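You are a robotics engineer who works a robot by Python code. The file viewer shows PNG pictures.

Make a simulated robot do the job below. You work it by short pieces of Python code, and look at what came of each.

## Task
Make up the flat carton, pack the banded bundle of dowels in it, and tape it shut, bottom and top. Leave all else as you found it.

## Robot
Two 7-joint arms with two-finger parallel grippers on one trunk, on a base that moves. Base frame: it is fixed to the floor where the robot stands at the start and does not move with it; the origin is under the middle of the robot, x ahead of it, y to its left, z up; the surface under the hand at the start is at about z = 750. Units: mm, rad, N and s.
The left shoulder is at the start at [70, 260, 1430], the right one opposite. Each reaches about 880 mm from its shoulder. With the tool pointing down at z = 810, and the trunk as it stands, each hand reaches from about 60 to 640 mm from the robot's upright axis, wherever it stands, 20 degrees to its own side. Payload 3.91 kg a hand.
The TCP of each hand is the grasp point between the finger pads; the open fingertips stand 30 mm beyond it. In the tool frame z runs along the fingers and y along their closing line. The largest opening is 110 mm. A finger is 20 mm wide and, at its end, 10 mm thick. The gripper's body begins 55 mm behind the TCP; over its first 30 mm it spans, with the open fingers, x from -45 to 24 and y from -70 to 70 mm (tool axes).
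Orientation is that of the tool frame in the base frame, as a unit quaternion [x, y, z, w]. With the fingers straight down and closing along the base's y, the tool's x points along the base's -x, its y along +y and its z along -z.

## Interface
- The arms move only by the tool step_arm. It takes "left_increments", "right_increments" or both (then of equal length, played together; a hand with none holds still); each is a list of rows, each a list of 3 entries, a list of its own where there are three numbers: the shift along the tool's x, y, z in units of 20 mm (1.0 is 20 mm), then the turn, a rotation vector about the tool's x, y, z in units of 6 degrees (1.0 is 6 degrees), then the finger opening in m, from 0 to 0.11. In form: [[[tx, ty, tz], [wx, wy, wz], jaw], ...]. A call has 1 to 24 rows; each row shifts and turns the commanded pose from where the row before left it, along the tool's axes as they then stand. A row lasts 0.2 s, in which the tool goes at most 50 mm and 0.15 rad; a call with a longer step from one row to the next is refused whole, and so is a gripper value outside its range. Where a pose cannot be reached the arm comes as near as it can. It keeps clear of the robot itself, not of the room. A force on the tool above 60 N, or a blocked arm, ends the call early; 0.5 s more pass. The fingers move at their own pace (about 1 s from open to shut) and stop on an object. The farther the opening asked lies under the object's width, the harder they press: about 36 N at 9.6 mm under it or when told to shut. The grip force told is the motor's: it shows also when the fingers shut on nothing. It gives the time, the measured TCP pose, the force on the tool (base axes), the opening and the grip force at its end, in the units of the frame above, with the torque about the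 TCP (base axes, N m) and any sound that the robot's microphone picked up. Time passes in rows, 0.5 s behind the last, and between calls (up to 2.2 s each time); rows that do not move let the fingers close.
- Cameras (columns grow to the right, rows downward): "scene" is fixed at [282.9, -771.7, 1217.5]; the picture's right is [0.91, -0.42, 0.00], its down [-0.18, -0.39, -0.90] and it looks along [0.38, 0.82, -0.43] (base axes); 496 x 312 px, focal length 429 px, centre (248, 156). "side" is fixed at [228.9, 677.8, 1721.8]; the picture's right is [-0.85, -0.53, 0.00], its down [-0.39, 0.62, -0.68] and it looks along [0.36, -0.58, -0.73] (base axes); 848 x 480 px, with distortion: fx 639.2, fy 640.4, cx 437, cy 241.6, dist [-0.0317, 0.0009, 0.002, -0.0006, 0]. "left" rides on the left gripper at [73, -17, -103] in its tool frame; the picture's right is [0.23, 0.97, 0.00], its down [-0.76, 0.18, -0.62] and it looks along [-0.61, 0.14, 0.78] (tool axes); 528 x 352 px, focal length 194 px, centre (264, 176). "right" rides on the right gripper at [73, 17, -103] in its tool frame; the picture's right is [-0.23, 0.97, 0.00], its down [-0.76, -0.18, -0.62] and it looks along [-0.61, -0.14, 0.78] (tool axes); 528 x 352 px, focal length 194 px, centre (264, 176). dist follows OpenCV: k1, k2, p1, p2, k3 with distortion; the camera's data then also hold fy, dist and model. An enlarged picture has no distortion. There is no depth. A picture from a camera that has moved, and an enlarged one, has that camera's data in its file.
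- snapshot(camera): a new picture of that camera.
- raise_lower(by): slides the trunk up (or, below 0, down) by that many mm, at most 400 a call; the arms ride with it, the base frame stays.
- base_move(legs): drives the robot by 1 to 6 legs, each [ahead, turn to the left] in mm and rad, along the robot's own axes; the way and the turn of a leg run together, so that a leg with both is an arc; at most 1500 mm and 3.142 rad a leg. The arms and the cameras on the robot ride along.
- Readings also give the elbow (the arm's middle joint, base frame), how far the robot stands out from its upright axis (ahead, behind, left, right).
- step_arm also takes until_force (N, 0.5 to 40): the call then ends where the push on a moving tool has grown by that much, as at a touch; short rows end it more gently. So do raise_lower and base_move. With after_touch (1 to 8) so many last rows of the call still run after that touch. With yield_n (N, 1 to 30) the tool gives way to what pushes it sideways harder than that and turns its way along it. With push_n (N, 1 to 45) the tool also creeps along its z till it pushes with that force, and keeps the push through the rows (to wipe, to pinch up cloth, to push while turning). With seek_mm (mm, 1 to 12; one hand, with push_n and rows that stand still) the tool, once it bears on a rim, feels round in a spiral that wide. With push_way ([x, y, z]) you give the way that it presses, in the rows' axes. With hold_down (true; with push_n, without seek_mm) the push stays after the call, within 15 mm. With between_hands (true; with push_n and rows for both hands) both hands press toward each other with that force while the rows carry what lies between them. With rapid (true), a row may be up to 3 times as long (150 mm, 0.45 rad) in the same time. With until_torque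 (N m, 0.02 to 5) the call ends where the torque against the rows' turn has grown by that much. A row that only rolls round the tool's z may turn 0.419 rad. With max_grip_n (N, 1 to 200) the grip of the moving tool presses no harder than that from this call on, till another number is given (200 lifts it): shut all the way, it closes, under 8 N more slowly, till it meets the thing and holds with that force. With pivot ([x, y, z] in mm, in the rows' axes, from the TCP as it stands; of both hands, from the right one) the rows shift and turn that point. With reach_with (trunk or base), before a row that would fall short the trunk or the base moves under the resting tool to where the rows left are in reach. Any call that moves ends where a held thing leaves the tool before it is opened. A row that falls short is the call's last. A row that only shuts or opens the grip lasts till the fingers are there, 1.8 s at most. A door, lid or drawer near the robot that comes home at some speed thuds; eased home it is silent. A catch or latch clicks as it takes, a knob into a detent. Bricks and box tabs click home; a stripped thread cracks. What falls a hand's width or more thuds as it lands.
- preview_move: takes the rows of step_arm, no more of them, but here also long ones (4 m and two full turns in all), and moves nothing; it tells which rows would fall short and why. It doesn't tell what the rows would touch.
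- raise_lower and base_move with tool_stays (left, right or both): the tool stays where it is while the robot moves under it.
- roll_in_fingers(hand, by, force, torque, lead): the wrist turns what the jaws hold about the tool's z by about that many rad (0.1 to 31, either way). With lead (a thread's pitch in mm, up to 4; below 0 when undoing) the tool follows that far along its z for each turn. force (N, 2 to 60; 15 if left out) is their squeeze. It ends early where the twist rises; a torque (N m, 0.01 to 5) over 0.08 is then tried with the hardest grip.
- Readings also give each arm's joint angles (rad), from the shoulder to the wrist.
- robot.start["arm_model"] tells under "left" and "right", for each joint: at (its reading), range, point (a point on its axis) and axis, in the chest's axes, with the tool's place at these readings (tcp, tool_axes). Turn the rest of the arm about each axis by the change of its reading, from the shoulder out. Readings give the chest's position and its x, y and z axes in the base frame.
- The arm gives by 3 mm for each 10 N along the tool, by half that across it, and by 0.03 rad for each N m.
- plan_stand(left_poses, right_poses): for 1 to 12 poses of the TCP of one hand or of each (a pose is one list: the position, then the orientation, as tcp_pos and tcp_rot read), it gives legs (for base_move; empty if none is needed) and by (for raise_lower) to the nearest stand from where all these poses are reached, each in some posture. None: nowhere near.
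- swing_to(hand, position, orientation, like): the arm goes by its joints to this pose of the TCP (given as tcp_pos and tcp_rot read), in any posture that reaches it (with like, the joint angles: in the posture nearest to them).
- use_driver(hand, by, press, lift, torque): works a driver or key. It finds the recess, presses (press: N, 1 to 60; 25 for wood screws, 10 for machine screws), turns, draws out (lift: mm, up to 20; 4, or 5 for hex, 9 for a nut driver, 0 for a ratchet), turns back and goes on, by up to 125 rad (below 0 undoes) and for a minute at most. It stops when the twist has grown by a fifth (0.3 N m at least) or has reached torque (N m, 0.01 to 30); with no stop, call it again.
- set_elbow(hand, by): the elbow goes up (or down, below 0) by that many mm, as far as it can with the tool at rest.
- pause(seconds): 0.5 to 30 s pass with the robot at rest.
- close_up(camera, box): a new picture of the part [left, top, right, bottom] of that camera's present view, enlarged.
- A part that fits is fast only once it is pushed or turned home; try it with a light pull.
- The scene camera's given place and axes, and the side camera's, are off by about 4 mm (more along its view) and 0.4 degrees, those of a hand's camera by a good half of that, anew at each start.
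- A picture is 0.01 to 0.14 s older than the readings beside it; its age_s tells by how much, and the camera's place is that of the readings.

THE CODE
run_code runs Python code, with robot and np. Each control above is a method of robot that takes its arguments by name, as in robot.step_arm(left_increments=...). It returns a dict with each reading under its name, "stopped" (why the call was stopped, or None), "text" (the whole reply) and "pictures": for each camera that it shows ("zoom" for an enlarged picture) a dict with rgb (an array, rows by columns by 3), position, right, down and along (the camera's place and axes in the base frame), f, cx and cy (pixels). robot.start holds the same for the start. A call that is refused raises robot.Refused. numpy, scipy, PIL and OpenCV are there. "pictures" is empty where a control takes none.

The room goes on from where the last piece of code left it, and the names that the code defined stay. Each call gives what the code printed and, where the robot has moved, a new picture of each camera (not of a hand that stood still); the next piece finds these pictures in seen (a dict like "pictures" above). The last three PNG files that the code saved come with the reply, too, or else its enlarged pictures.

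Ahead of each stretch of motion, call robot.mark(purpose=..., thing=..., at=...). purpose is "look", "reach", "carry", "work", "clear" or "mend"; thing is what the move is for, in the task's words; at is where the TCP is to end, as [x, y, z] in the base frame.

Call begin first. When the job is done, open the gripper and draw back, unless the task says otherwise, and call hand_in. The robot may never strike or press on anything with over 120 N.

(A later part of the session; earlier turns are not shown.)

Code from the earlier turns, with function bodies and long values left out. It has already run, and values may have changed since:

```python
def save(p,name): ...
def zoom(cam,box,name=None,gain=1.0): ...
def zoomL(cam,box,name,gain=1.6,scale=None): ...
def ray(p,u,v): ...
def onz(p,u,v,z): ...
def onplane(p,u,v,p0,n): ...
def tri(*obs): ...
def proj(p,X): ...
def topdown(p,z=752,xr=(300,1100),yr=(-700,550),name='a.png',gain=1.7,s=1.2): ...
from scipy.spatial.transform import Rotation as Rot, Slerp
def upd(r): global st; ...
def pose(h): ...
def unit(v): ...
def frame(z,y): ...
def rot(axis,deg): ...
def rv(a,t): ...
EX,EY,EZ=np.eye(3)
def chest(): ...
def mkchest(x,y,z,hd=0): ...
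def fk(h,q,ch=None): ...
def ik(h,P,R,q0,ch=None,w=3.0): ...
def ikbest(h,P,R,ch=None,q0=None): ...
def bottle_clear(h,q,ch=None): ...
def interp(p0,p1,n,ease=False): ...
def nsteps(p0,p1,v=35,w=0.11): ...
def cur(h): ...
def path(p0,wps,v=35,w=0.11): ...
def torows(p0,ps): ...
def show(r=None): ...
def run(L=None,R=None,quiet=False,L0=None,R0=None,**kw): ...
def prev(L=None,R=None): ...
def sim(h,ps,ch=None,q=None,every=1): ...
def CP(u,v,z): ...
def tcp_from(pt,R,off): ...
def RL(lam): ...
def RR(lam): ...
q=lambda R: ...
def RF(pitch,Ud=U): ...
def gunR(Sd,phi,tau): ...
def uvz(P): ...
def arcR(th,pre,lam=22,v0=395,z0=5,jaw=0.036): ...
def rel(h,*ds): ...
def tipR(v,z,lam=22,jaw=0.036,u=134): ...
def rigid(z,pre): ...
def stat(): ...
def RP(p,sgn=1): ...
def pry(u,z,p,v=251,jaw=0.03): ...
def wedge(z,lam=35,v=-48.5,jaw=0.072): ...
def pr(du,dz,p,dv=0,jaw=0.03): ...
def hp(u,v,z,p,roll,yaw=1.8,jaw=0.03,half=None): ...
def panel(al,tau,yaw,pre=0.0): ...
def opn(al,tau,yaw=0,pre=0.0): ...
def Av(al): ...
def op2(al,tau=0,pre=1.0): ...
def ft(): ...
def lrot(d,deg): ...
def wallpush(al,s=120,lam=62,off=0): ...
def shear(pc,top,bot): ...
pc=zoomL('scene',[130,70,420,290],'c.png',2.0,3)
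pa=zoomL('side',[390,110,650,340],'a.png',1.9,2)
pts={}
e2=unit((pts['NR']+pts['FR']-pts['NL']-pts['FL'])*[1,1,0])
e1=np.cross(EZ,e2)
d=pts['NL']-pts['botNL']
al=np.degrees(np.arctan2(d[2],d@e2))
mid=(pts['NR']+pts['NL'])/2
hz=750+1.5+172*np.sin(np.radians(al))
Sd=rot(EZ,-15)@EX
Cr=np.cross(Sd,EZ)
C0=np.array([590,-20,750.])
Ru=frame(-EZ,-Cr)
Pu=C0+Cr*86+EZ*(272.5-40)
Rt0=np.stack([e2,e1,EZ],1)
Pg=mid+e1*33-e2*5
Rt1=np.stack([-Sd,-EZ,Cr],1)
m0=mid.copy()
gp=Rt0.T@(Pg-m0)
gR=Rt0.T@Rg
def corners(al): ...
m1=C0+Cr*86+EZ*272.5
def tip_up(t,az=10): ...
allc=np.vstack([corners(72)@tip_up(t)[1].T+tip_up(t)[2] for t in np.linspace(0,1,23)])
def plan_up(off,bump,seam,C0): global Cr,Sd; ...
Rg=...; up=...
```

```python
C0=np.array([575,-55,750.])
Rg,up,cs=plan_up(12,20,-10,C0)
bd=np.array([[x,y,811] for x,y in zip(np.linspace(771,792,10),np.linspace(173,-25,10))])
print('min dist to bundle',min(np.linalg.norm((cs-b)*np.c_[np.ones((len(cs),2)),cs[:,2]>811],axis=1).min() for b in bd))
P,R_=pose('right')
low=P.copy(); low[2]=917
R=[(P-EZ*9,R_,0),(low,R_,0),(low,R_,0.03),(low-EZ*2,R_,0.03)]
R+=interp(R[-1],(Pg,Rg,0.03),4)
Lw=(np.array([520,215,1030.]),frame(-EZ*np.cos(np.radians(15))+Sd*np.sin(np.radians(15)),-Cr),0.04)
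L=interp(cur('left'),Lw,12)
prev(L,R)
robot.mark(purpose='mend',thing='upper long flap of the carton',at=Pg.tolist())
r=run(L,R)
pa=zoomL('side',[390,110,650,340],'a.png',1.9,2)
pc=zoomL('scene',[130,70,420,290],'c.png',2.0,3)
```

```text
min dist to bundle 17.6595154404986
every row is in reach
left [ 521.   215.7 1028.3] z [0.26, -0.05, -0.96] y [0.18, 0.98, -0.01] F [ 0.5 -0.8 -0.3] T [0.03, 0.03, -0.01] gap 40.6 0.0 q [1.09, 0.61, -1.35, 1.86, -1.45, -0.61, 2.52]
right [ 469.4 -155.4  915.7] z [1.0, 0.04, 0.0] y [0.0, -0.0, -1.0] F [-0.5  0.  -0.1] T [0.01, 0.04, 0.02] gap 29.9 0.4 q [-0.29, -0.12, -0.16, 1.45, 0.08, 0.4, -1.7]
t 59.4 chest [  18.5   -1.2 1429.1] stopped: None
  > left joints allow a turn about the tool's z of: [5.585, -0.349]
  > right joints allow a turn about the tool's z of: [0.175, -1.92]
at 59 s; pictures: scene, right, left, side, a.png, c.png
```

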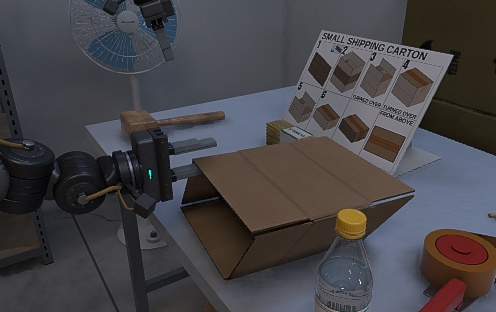

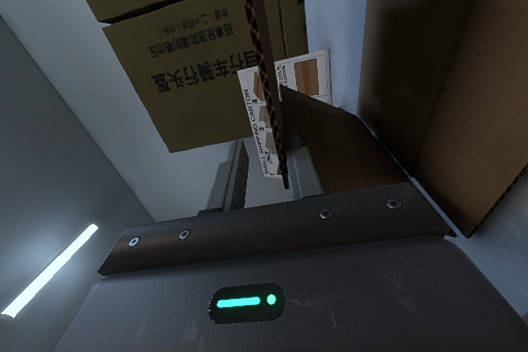

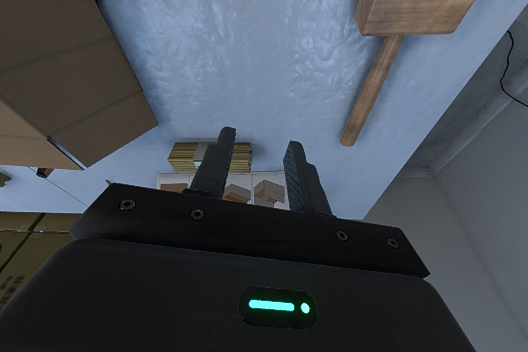

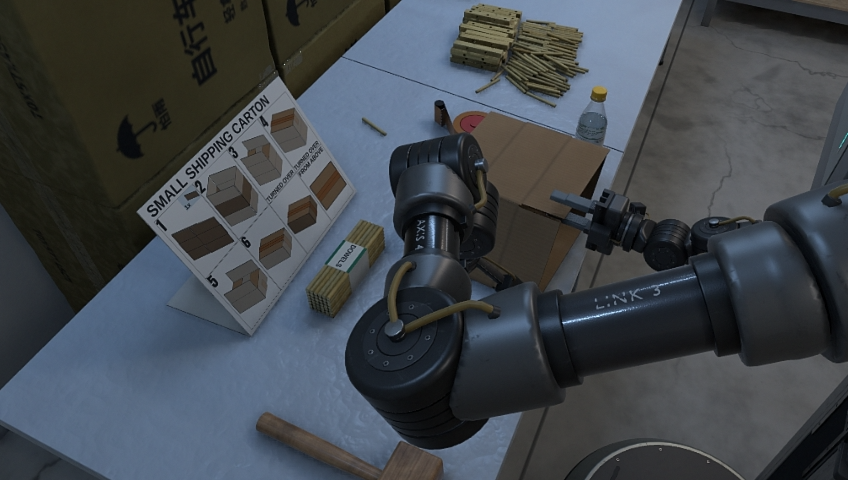

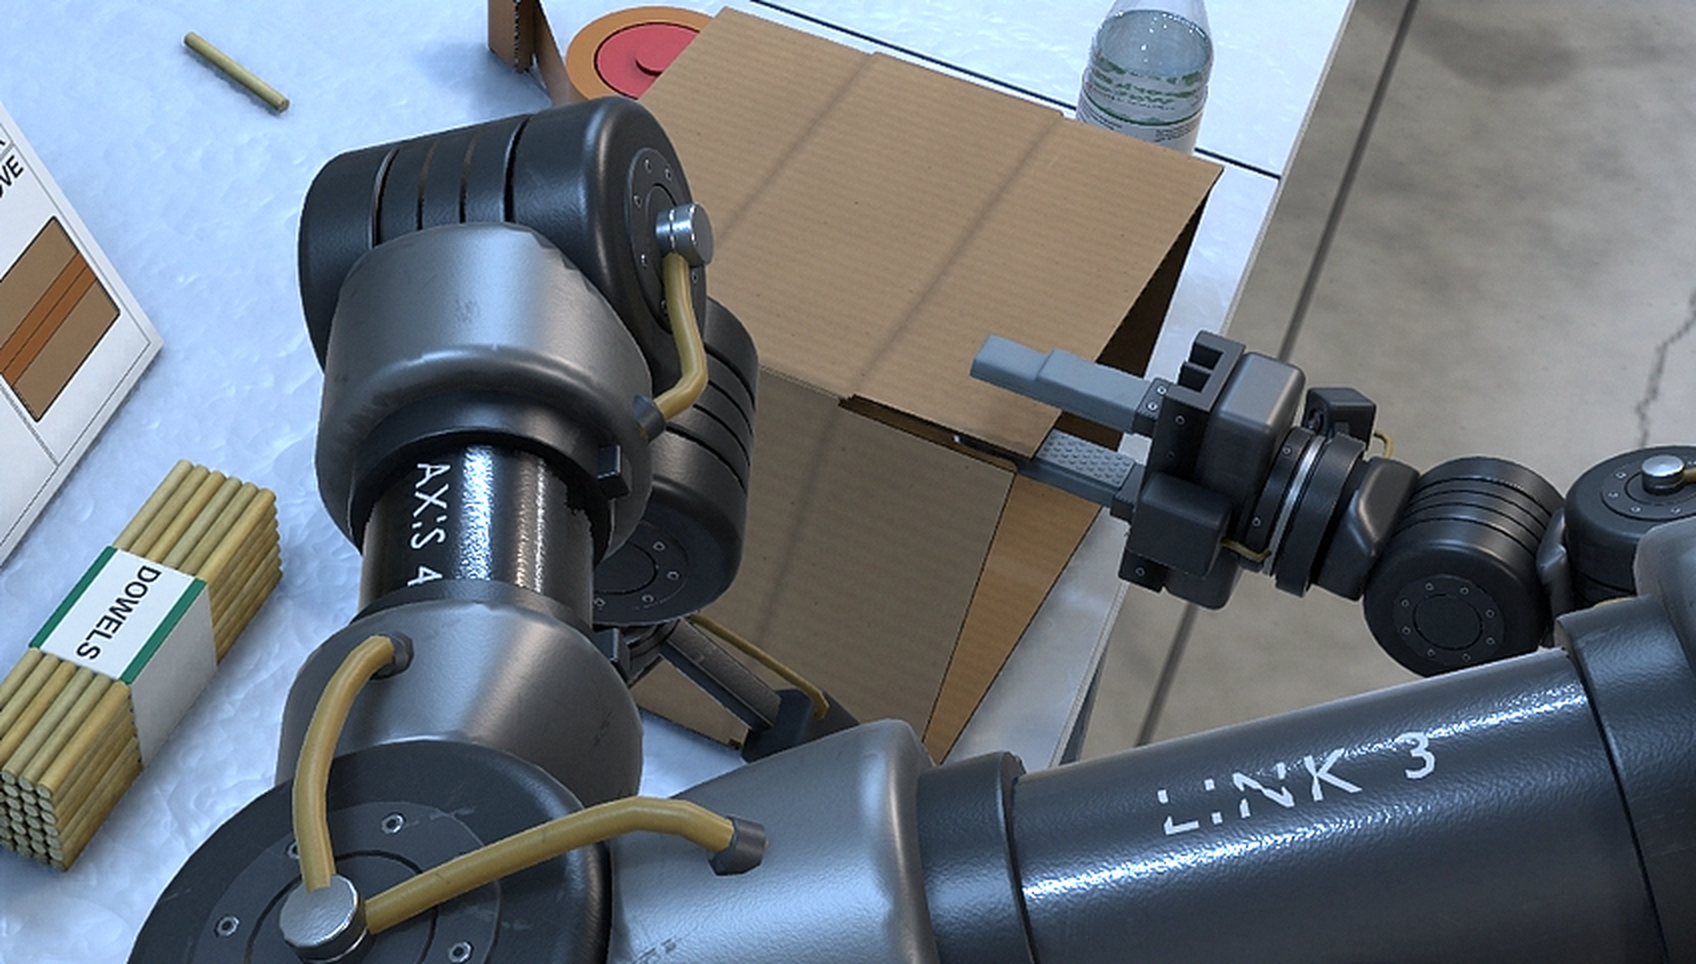

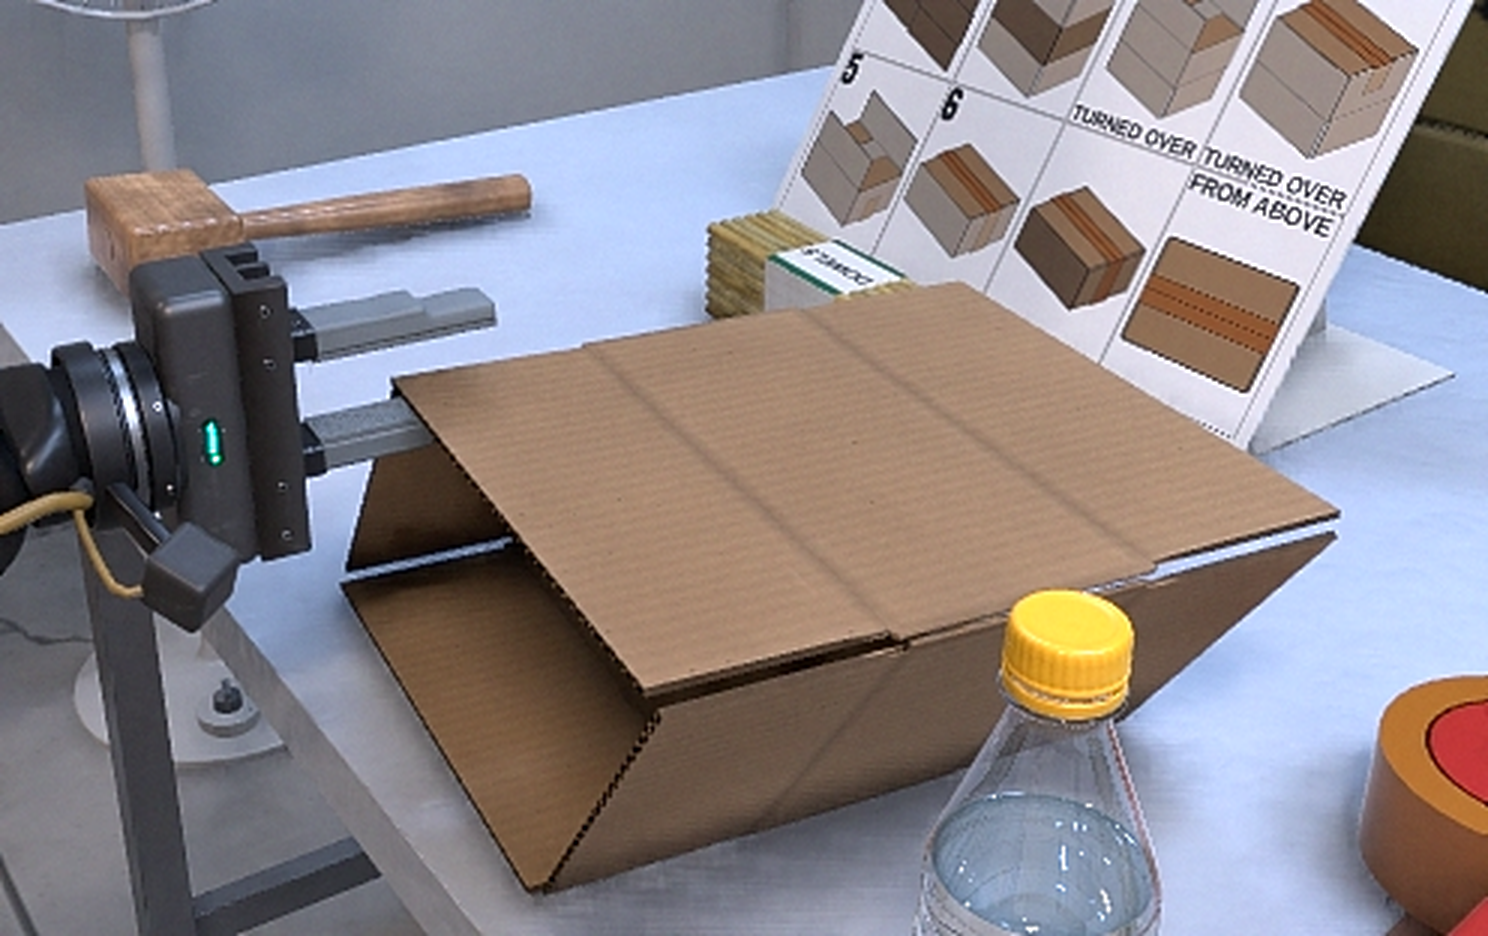

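```python
P,R_=pose('right')
r=run(R=[(P-EZ*5,R_,0.06),(P-EZ*10,R_,0.06),(P-EZ*10,R_,0.06)])
pa=zoomL('side',[400,90,660,320],'a.png',1.9,2)
pc=zoomL('scene',[150,80,440,300],'c.png',2.0,3)
```

```text
left [ 521.1  216.  1028.2] z [0.26, -0.05, -0.97] y [0.18, 0.98, -0.01] F [-0.1  0.   0.2] T [-0.01, 0.0, 0.03] gap 40.6 0.1 q [1.09, 0.61, -1.35, 1.85, -1.45, -0.61, 2.51]
right [ 468.6 -154.1  905.6] z [1.0, 0.04, 0.0] y [0.0, -0.0, -1.0] F [-0.9 -0.3  0.3] T [0.02, 0.02, 0.02] gap 59.5 0.0 q [-0.28, -0.12, -0.16, 1.41, 0.09, 0.44, -1.69]
t 60.3 chest [  18.4   -0.4 1429.2] stopped: None
  > right joints allow a turn about the tool's z of: [0.175, -2.094]
at 60 s; pictures: scene, right, side, a.png, c.png
```

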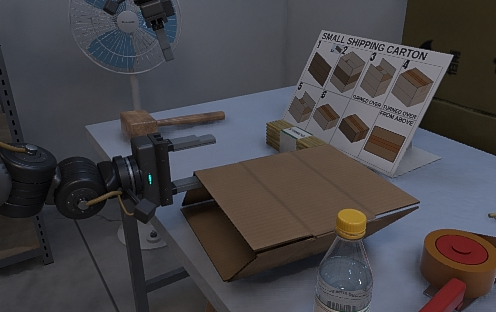

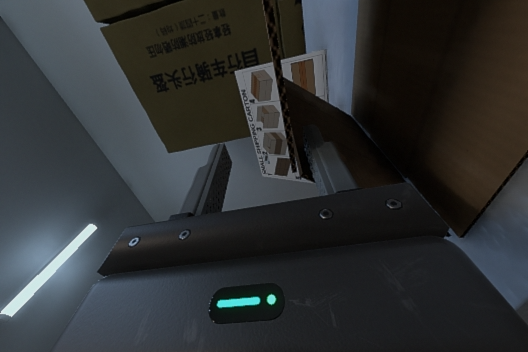

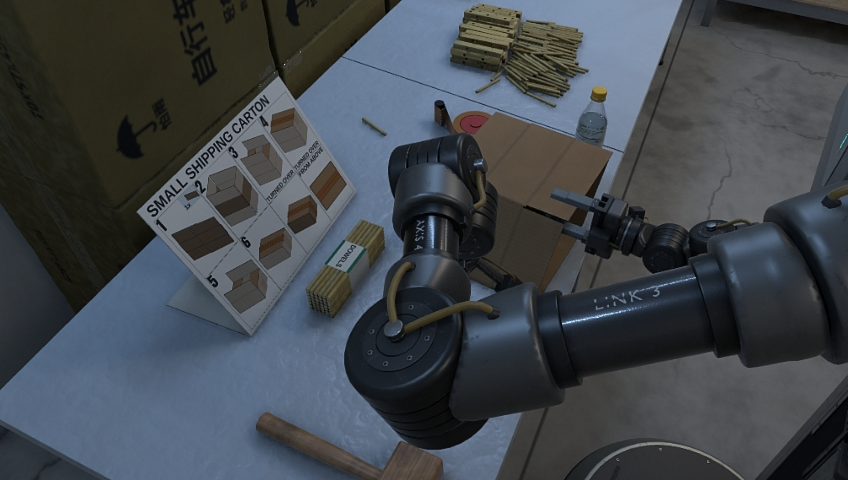

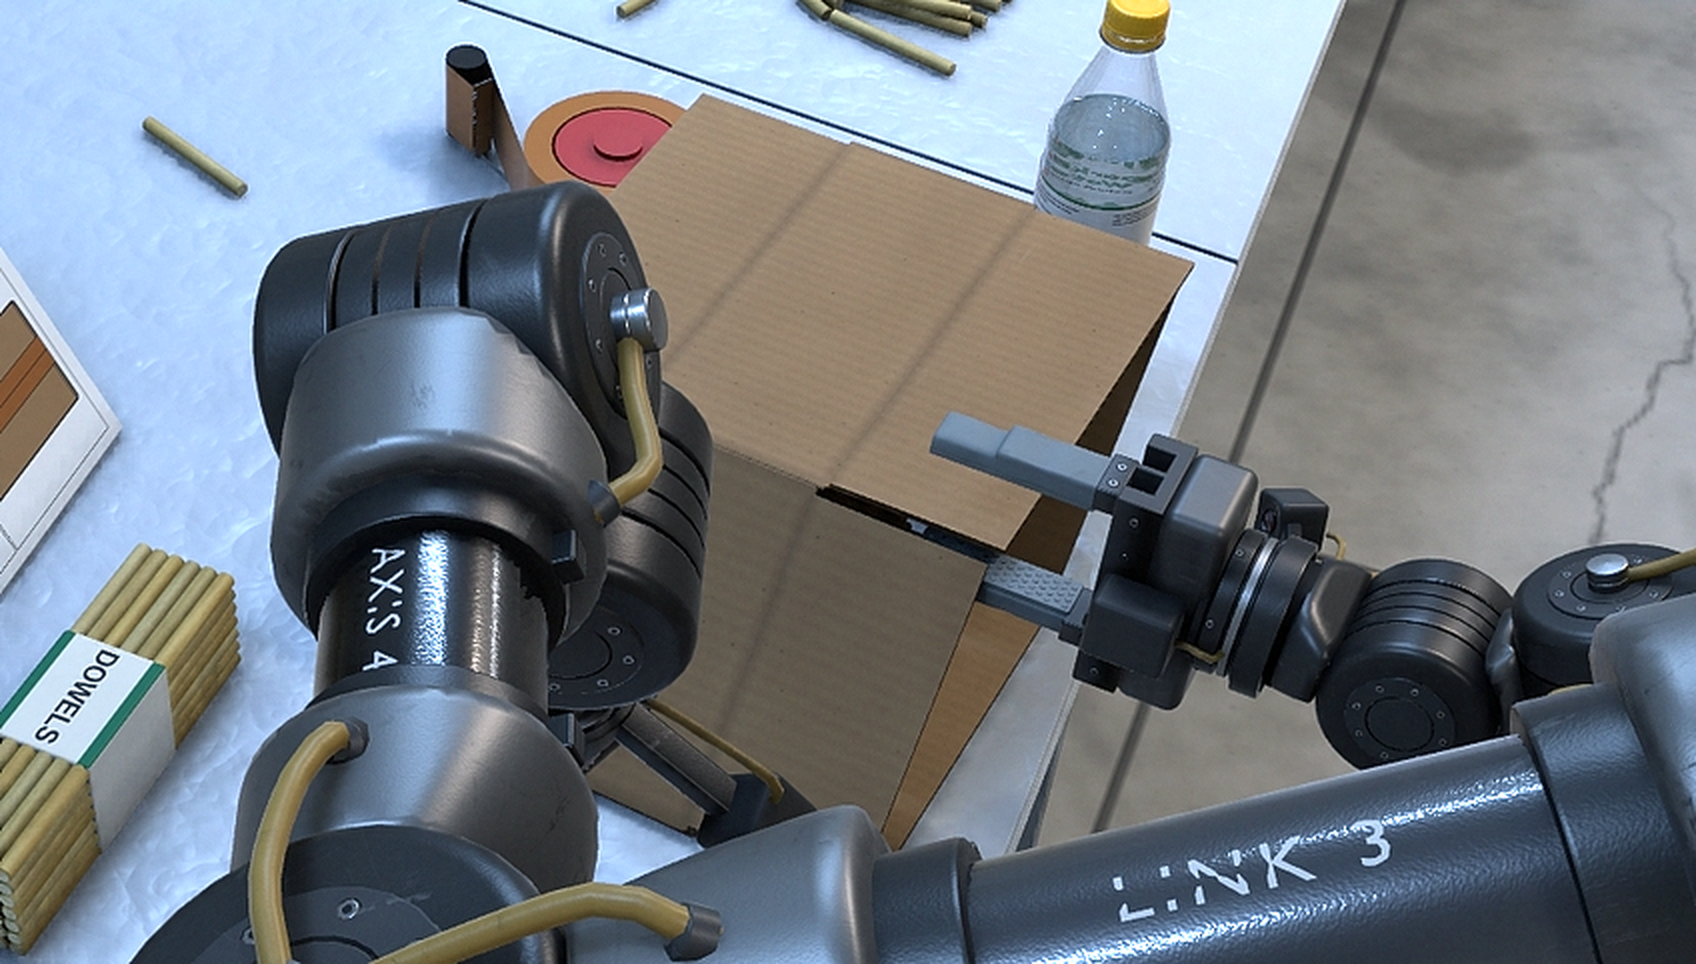

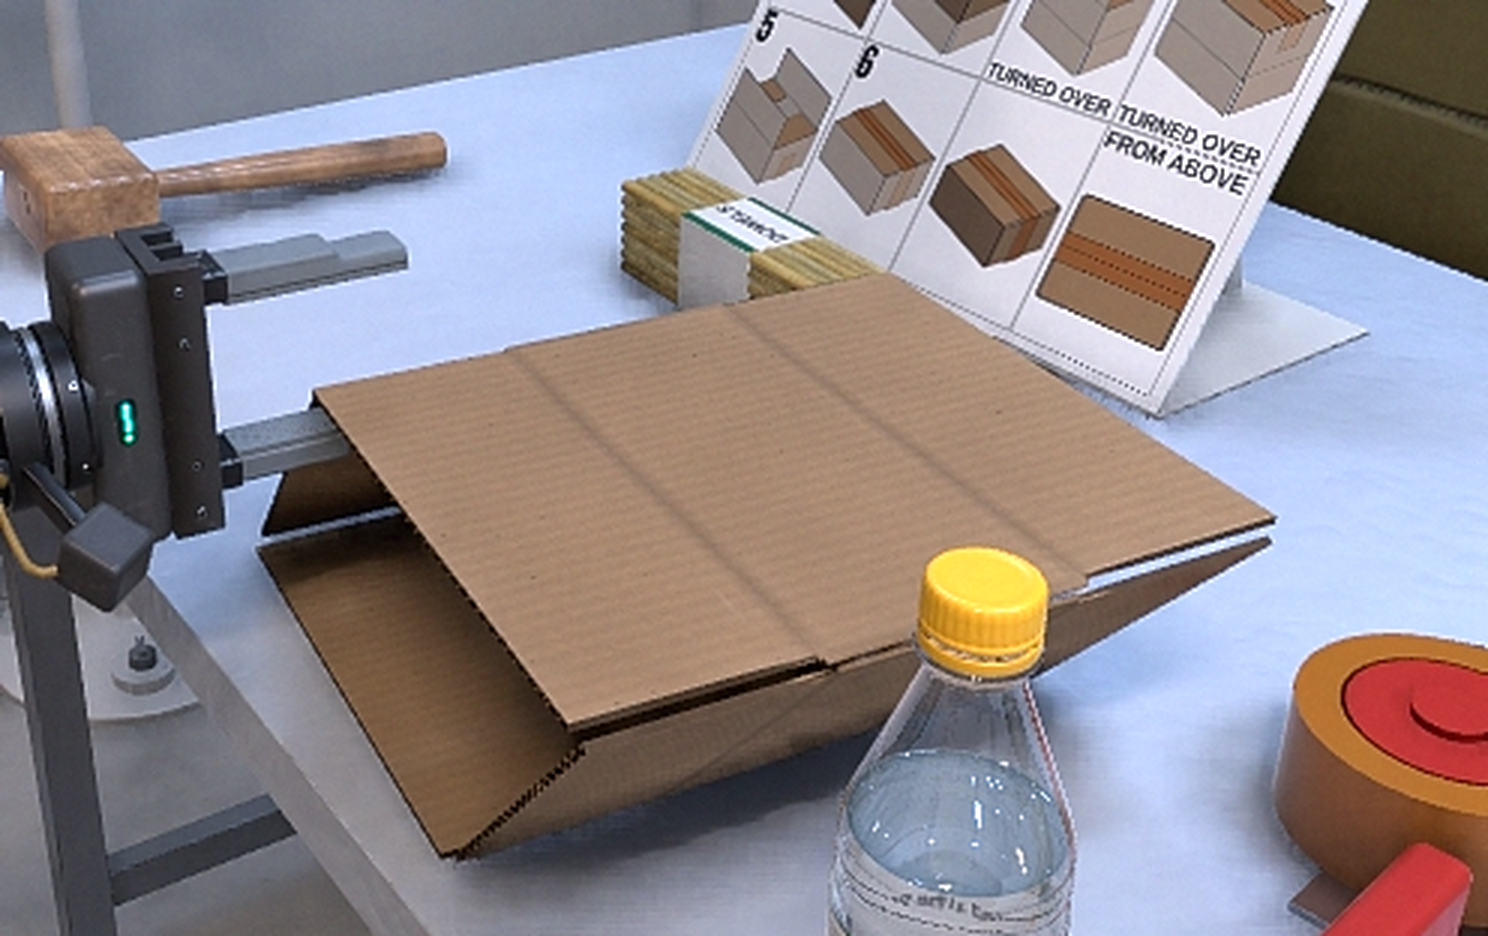

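```python
pts={}
for n,a,b in [('NR',(568,724),(1195,262)),('FR',(1277,517),(703,93)),('NL',(314,389),(1003,550))]:
    x,e=tri((pc,*a),(pa,*b)); pts[n]=x; print(n,x,e)
print('bot',onz(pc,257,550,750),onz(pc,445,859,750))
P,R_=pose('right')
print(tri((pc,407,246),(pa,952,411)),P+R_@[10,-38,30])
```

```text
NR [ 465.7 -391.4  890.3] [0.7, 0.7]
FR [ 738.1 -388.1  888.9] [1.9, 1.9]
NL [ 465.2 -158.9  887.9] [0.0, 0.0]
bot [465.2 -48.8 750. ] [ 467.7 -281.5  750. ]
(array([ 502.5, -168.1,  945.6]), [0.0, 0.0]) [ 498.9 -162.7  943.7]
at 60 s; pictures: none, as the robot has not moved
```

```python
P,R_=pose('right')
robot.mark(purpose='mend',thing='upper long flap of the carton',at=[499,-275,878])
r=run(R=[(P-EZ*14,R_,0.06),(P-EZ*27-EY*6,R_,0.06),(P-EZ*28-EY*30,R_,0.06)],quiet=True)
pc=zoomL('scene',[150,80,440,300],'c.png',2.0,3)
pa=zoomL('side',[400,90,660,320],'a.png',1.9,2)
```

```text
at 61 s; pictures: scene, right, side, c.png, a.png
```

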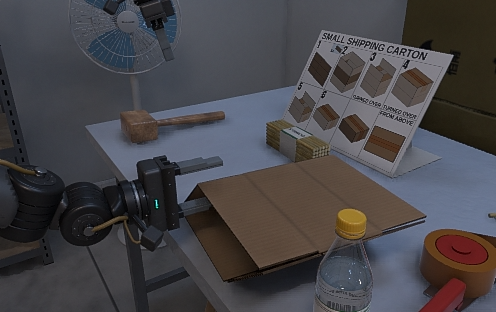

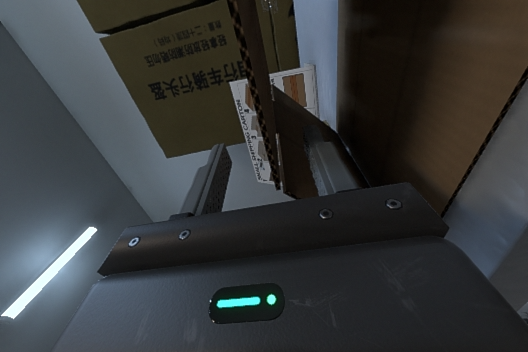

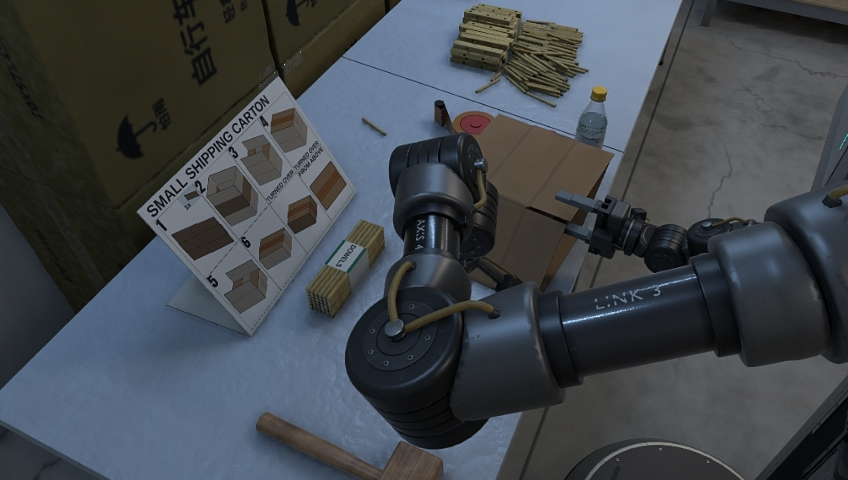

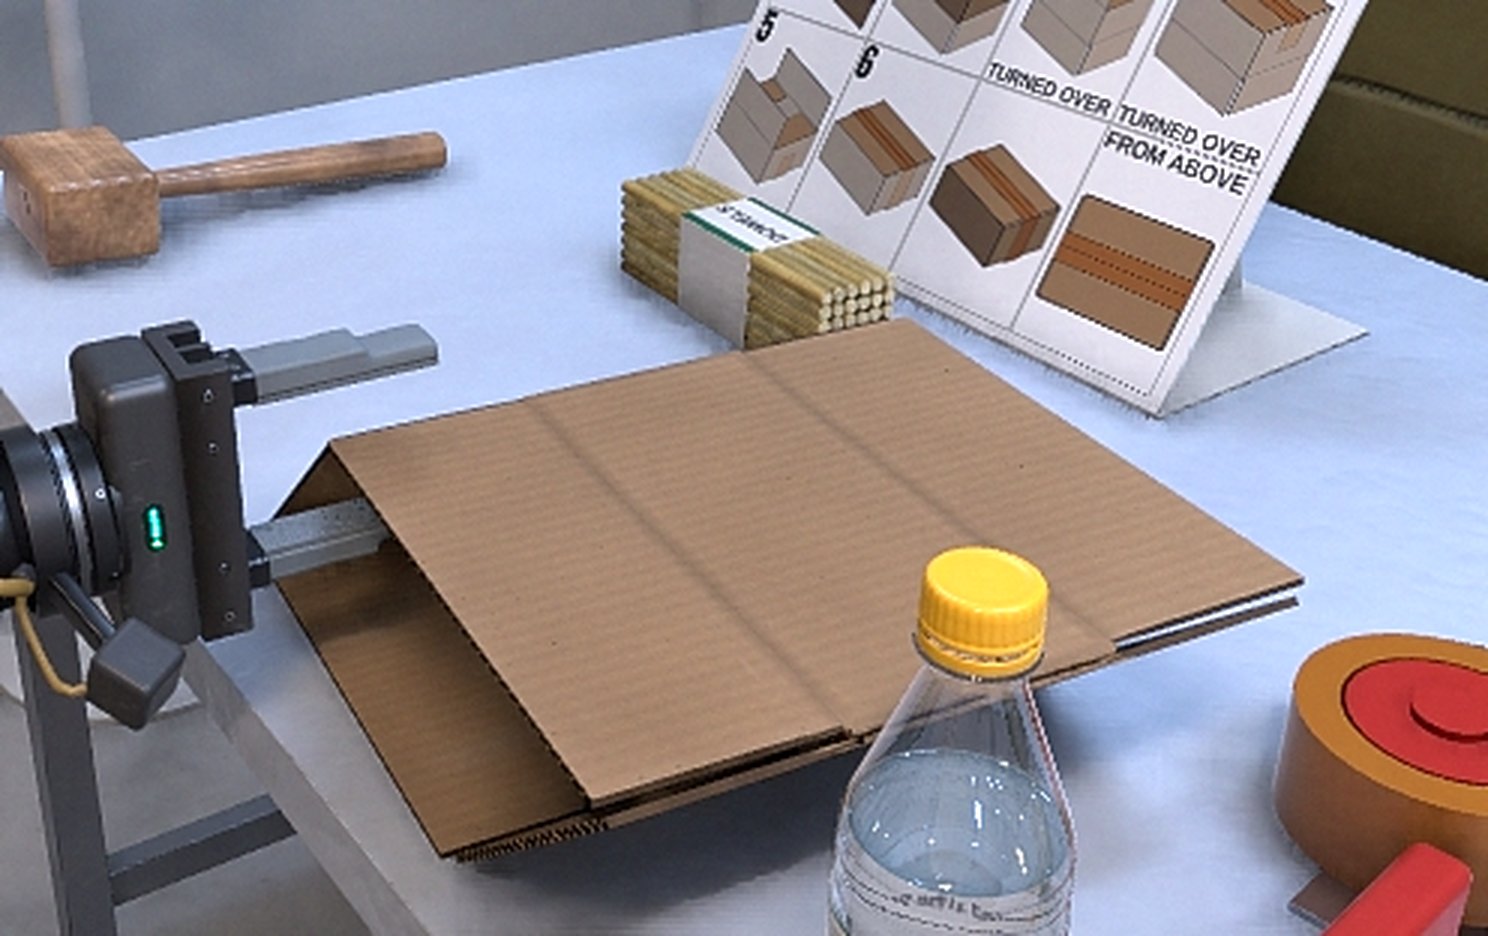

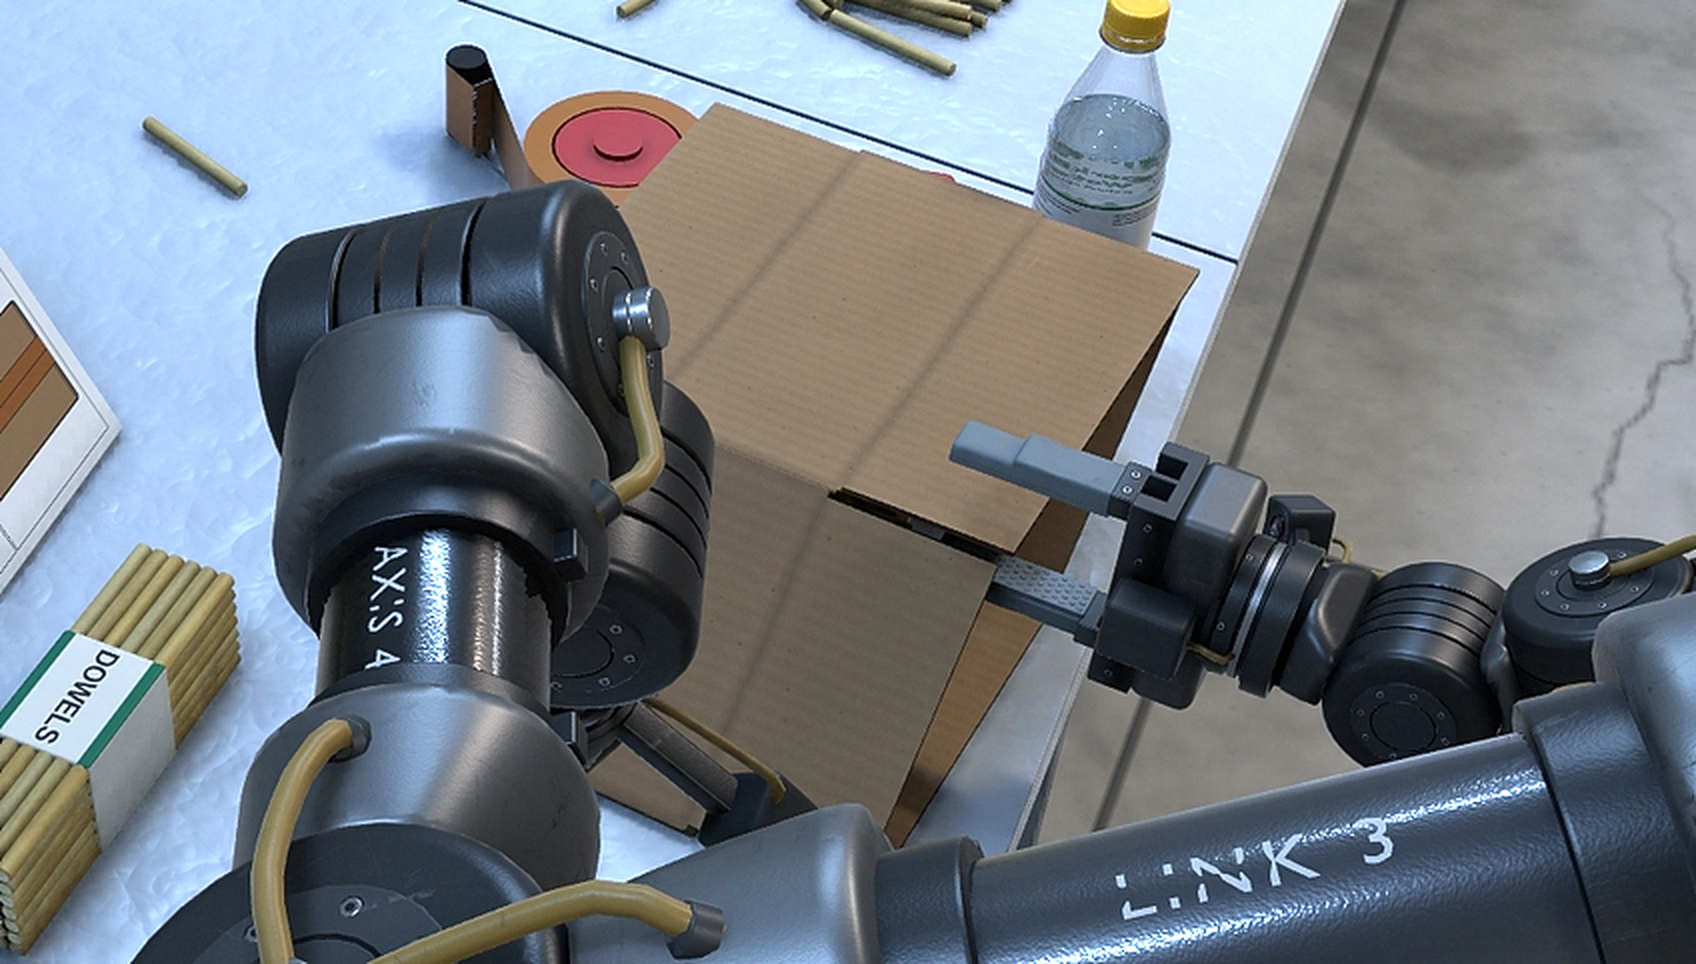

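```python
pts={}
for n,a,b in [('NR',(590,799),(1200,270)),('FR',(1305,579),(715,102)),('NL',(331,441),(1013,551))]:
    x,e=tri((pc,*a),(pa,*b)); pts[n]=x; print(n,x,e)
e2=unit((pts['NR']-pts['NL'])*[1,1,0]); e1=np.cross(EZ,e2); yw0=np.degrees(np.arctan2(e1[1],e1[0])); print(yw0)
mid=(pts['NR']+pts['NL'])/2+[-2,3,-2.5]
Rg=rot(EZ,12)@frame(e1,-EZ); Pg=mid+e1*33-e2*0
P,R_=pose('right'); T=Pg.copy(); T[2]=Pg[2]+2
robot.mark(purpose='reach',thing='upper long flap of the carton',at=T.tolist())
r=run(R=interp(cur('right'),(T,Rg,0.06),4),quiet=True)
pb=zoomL('scene',[150,80,440,300],'b.png',2.0,2)
P,R_=pose('right')
r=run(R=[(P,R_,0.0)])
pc=zoomL('scene',[150,80,440,300],'c.png',2.0,3)
pa=zoomL('side',[400,90,660,320],'a.png',1.9,2)
```

```text
NR [ 465.5 -406.6  874.9] [0.8, 0.8]
FR [ 738.3 -404.3  873.2] [1.9, 1.9]
NL [ 465.5 -175.7  873. ] [0.2, 0.2]
0.010406419812863813
left [ 521.1  215.7 1028.3] z [0.26, -0.05, -0.97] y [0.18, 0.98, -0.01] F [-0.2 -0.2  0.2] T [-0.01, 0.01, 0.0] gap 40.6 0.0 q [1.09, 0.61, -1.35, 1.86, -1.45, -0.61, 2.51]
right [ 497.7 -289.7  872.4] z [0.98, 0.2, -0.0] y [0.0, -0.0, -1.0] F [ 0.5  0.5 -0.2] T [0.0, -0.03, -0.02] gap 3.0 36.4 q [-0.16, 0.18, -0.06, 1.2, -0.13, 0.56, -1.47]
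t 63.7 chest [  18.4   -0.9 1429.1] stopped: None
  > left_mean force: [0.11, 0.32, -0.11]
  > right_mean force: [0.08, 0.06, -0.01]
  > right joints allow a turn about the tool's z of: [5.411, -2.618]
at 64 s; pictures: scene, right, side, b.png, c.png, a.png
```

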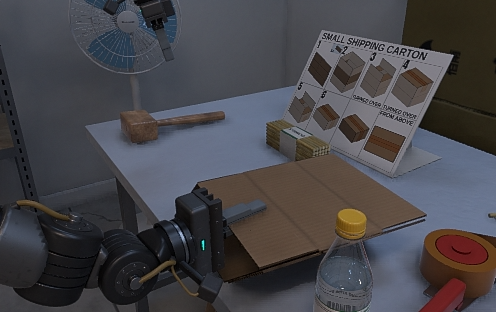

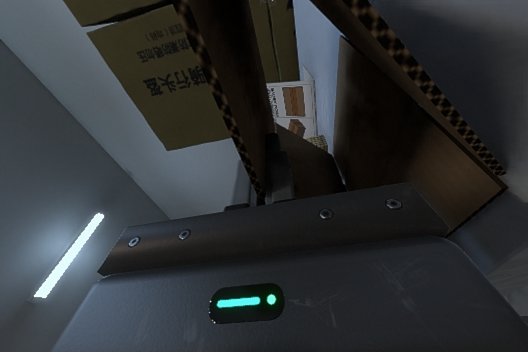

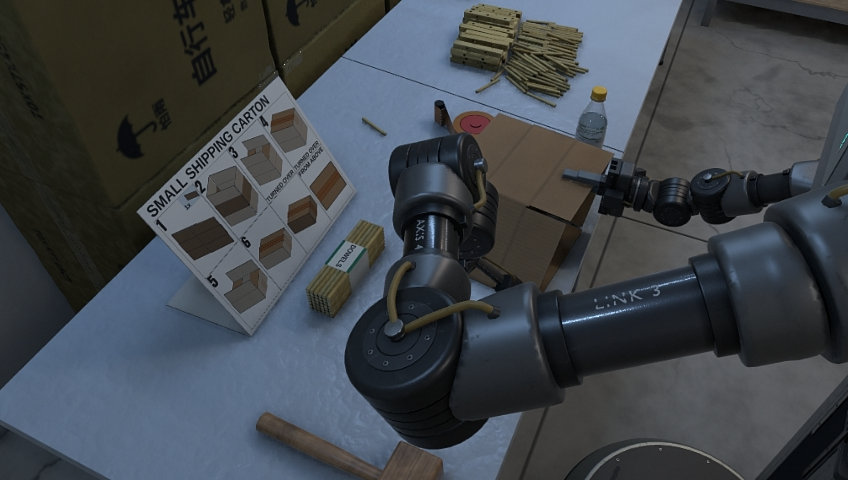

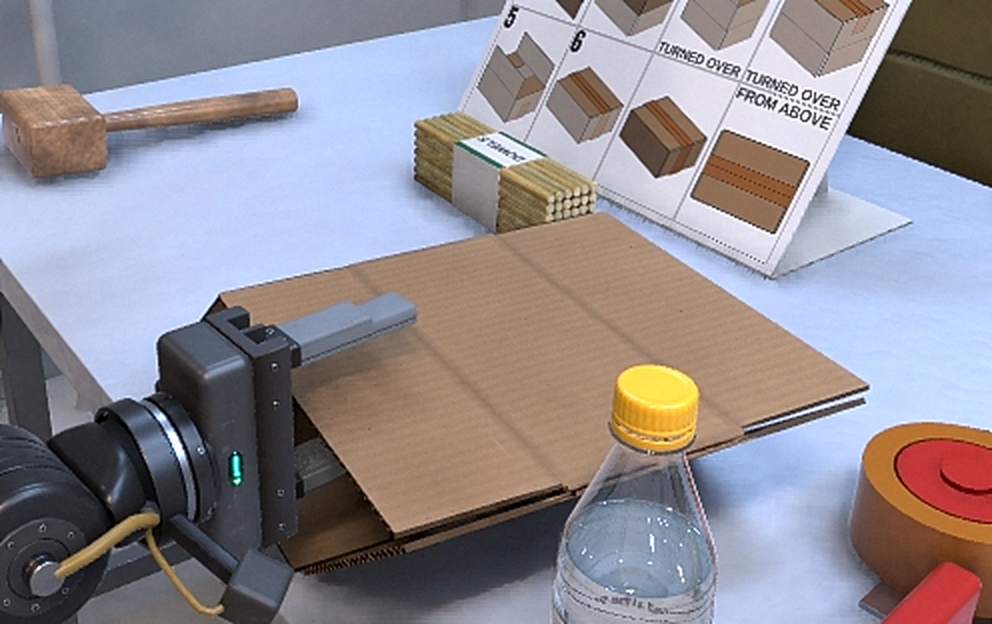

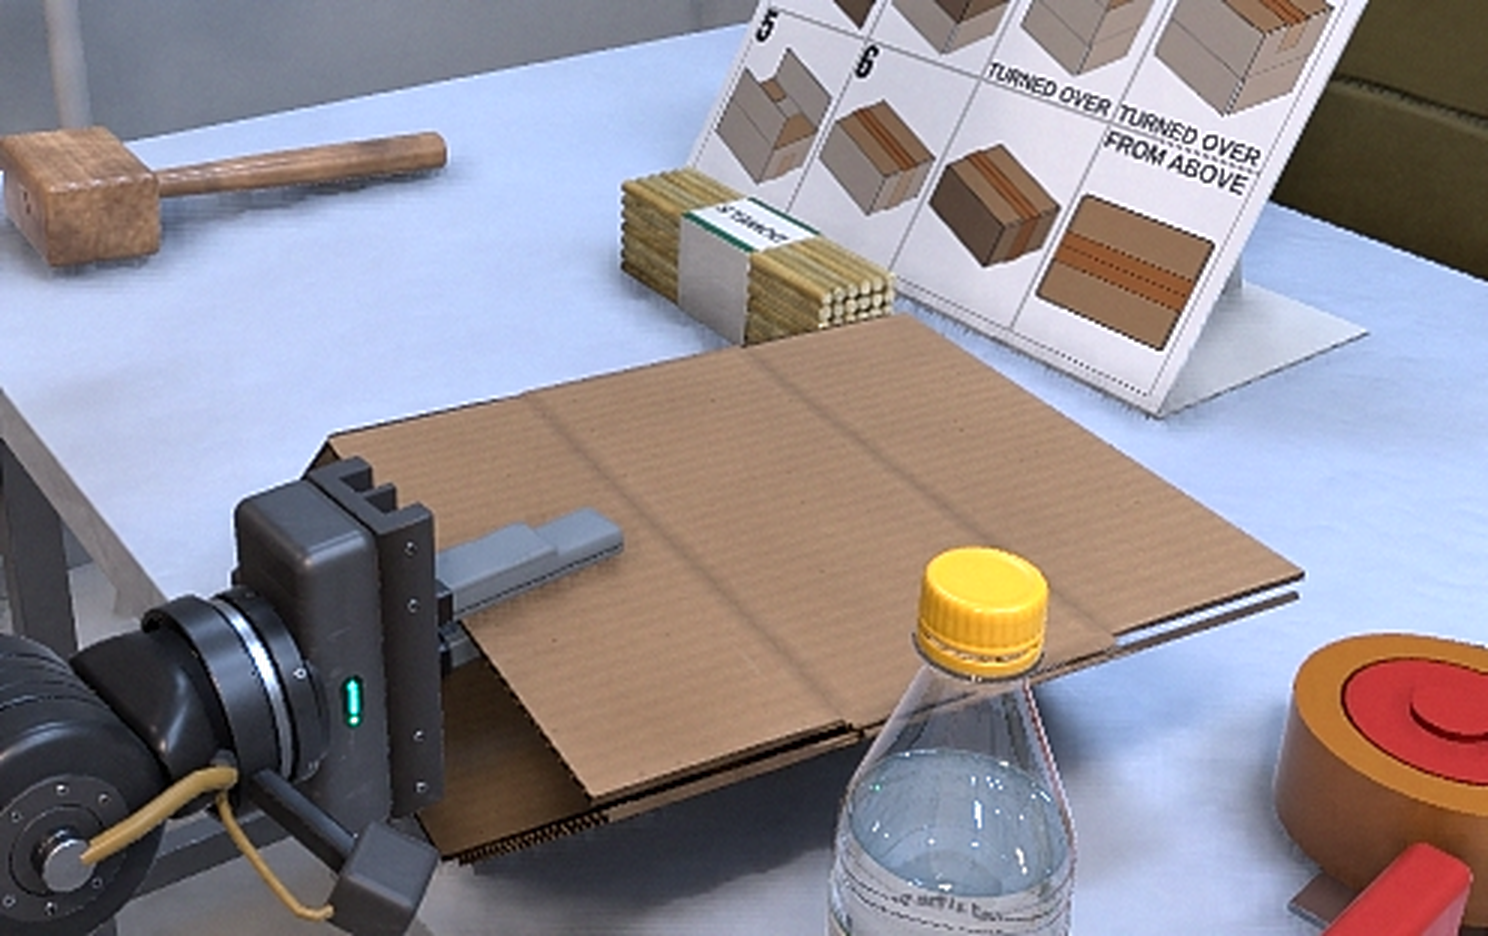

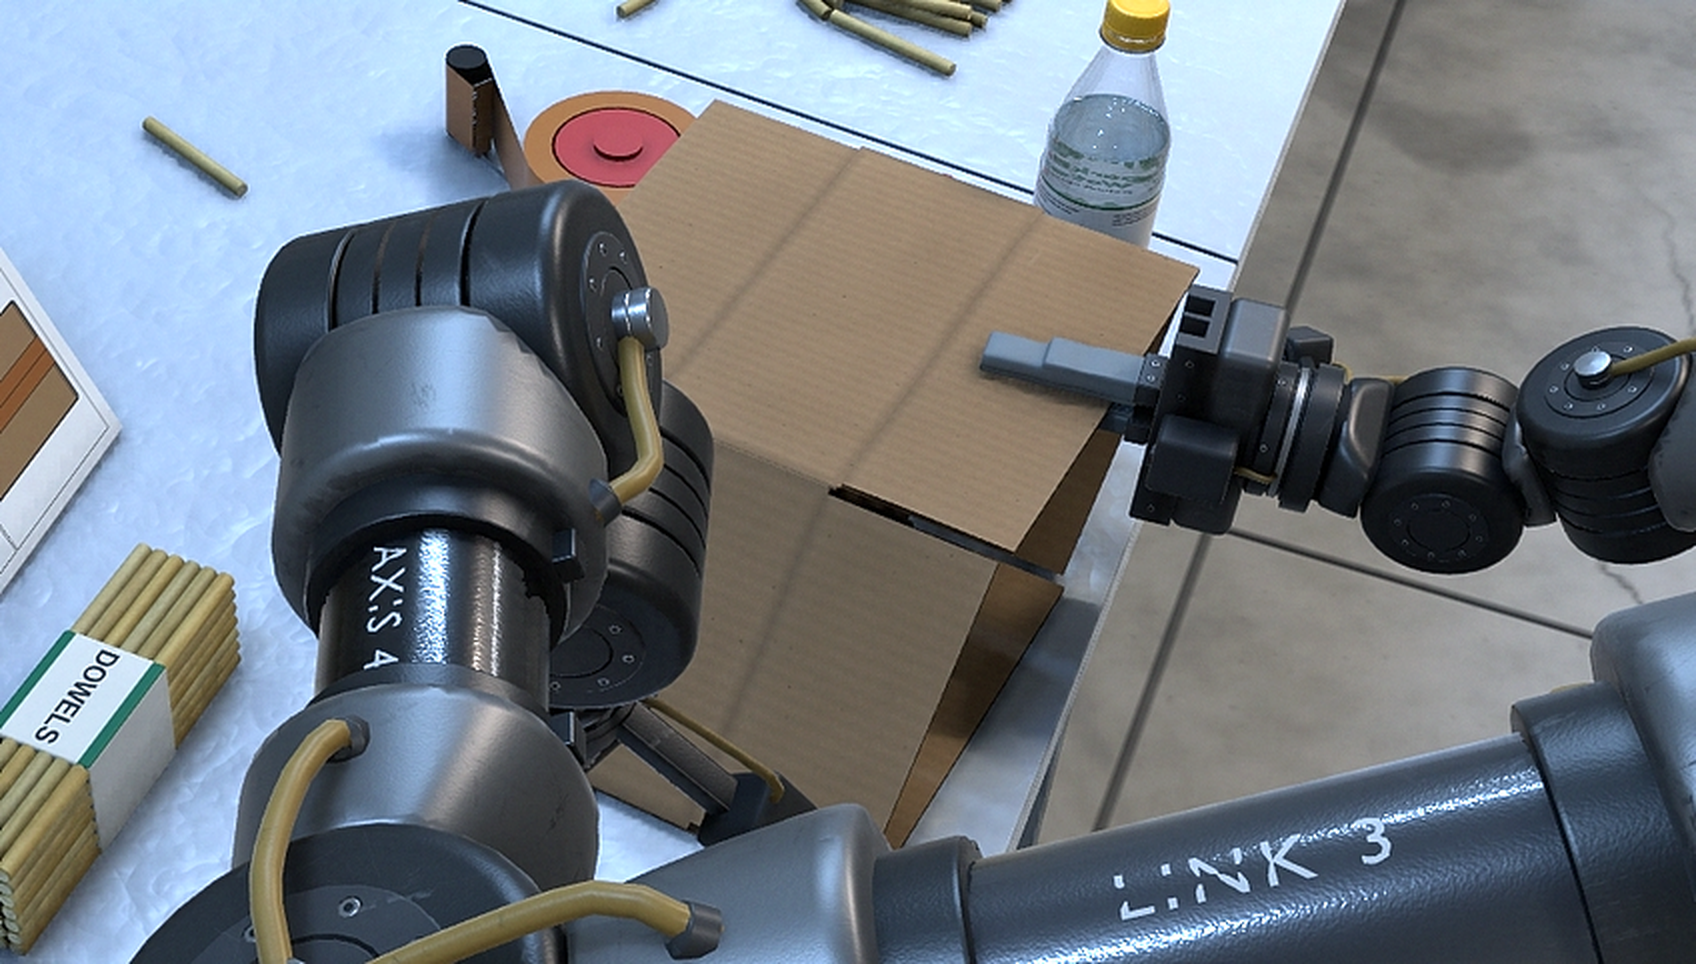

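```python
P,R_=pose('right')
Rt0=np.stack([e2,e1,EZ],1); m00=mid.copy(); m00[2]=P[2]
gp=Rt0.T@(P-m00); gR=Rt0.T@R_; print(gp)
m0=m00+[0,45,0]
seam=-10; Sd=rot(EZ,seam)@EX; Cr=np.cross(Sd,EZ)
m1=np.array([565,-180,1022.5]); up=[];cs=[]
for t in np.linspace(0,1,21):
    ro=90*np.clip(t/0.85,0,1); pit=90*np.clip((t-0.08)/0.92,0,1)
    Rt=rot(EZ,(seam-yw0)*t+14*np.sin(np.pi*t)**0.8)@rot(e2,-pit)@rot(e1,ro)@Rt0
    m=m0+(m1-m0)*t; m[2]=750+8+22*np.sin(np.pi*t*0.8)-(corners(72+10*np.sin(np.pi*t))@Rt.T)[:,2].min()
    up.append((m+Rt@gp,Rt@gR,0.0)); cs.append(corners(58)@Rt.T+m)
cs=np.vstack(cs); print(cs.min(0),cs.max(0))
print('min dist to bundle',min(np.linalg.norm((cs-b)*np.c_[np.ones((len(cs),2)),cs[:,2]>811],axis=1).min() for b in bd))
R=interp(cur('right'),up[0],3)+up[1:]
rows=torows(cur('right'),R); print(max(np.linalg.norm(r[0])*20 for r in rows),max(np.linalg.norm(r[1])*np.radians(6) for r in rows))
prev(R=R)
```

```text
[ 1.6 34.2  0. ]
[ 424.1 -364.1  770.9] [ 826.7   75.7 1172.1]
min dist to bundle 41.54627048476678
27.812084056694886 0.15529609292724753
every row is in reach
at 64 s; pictures: scene, side
```

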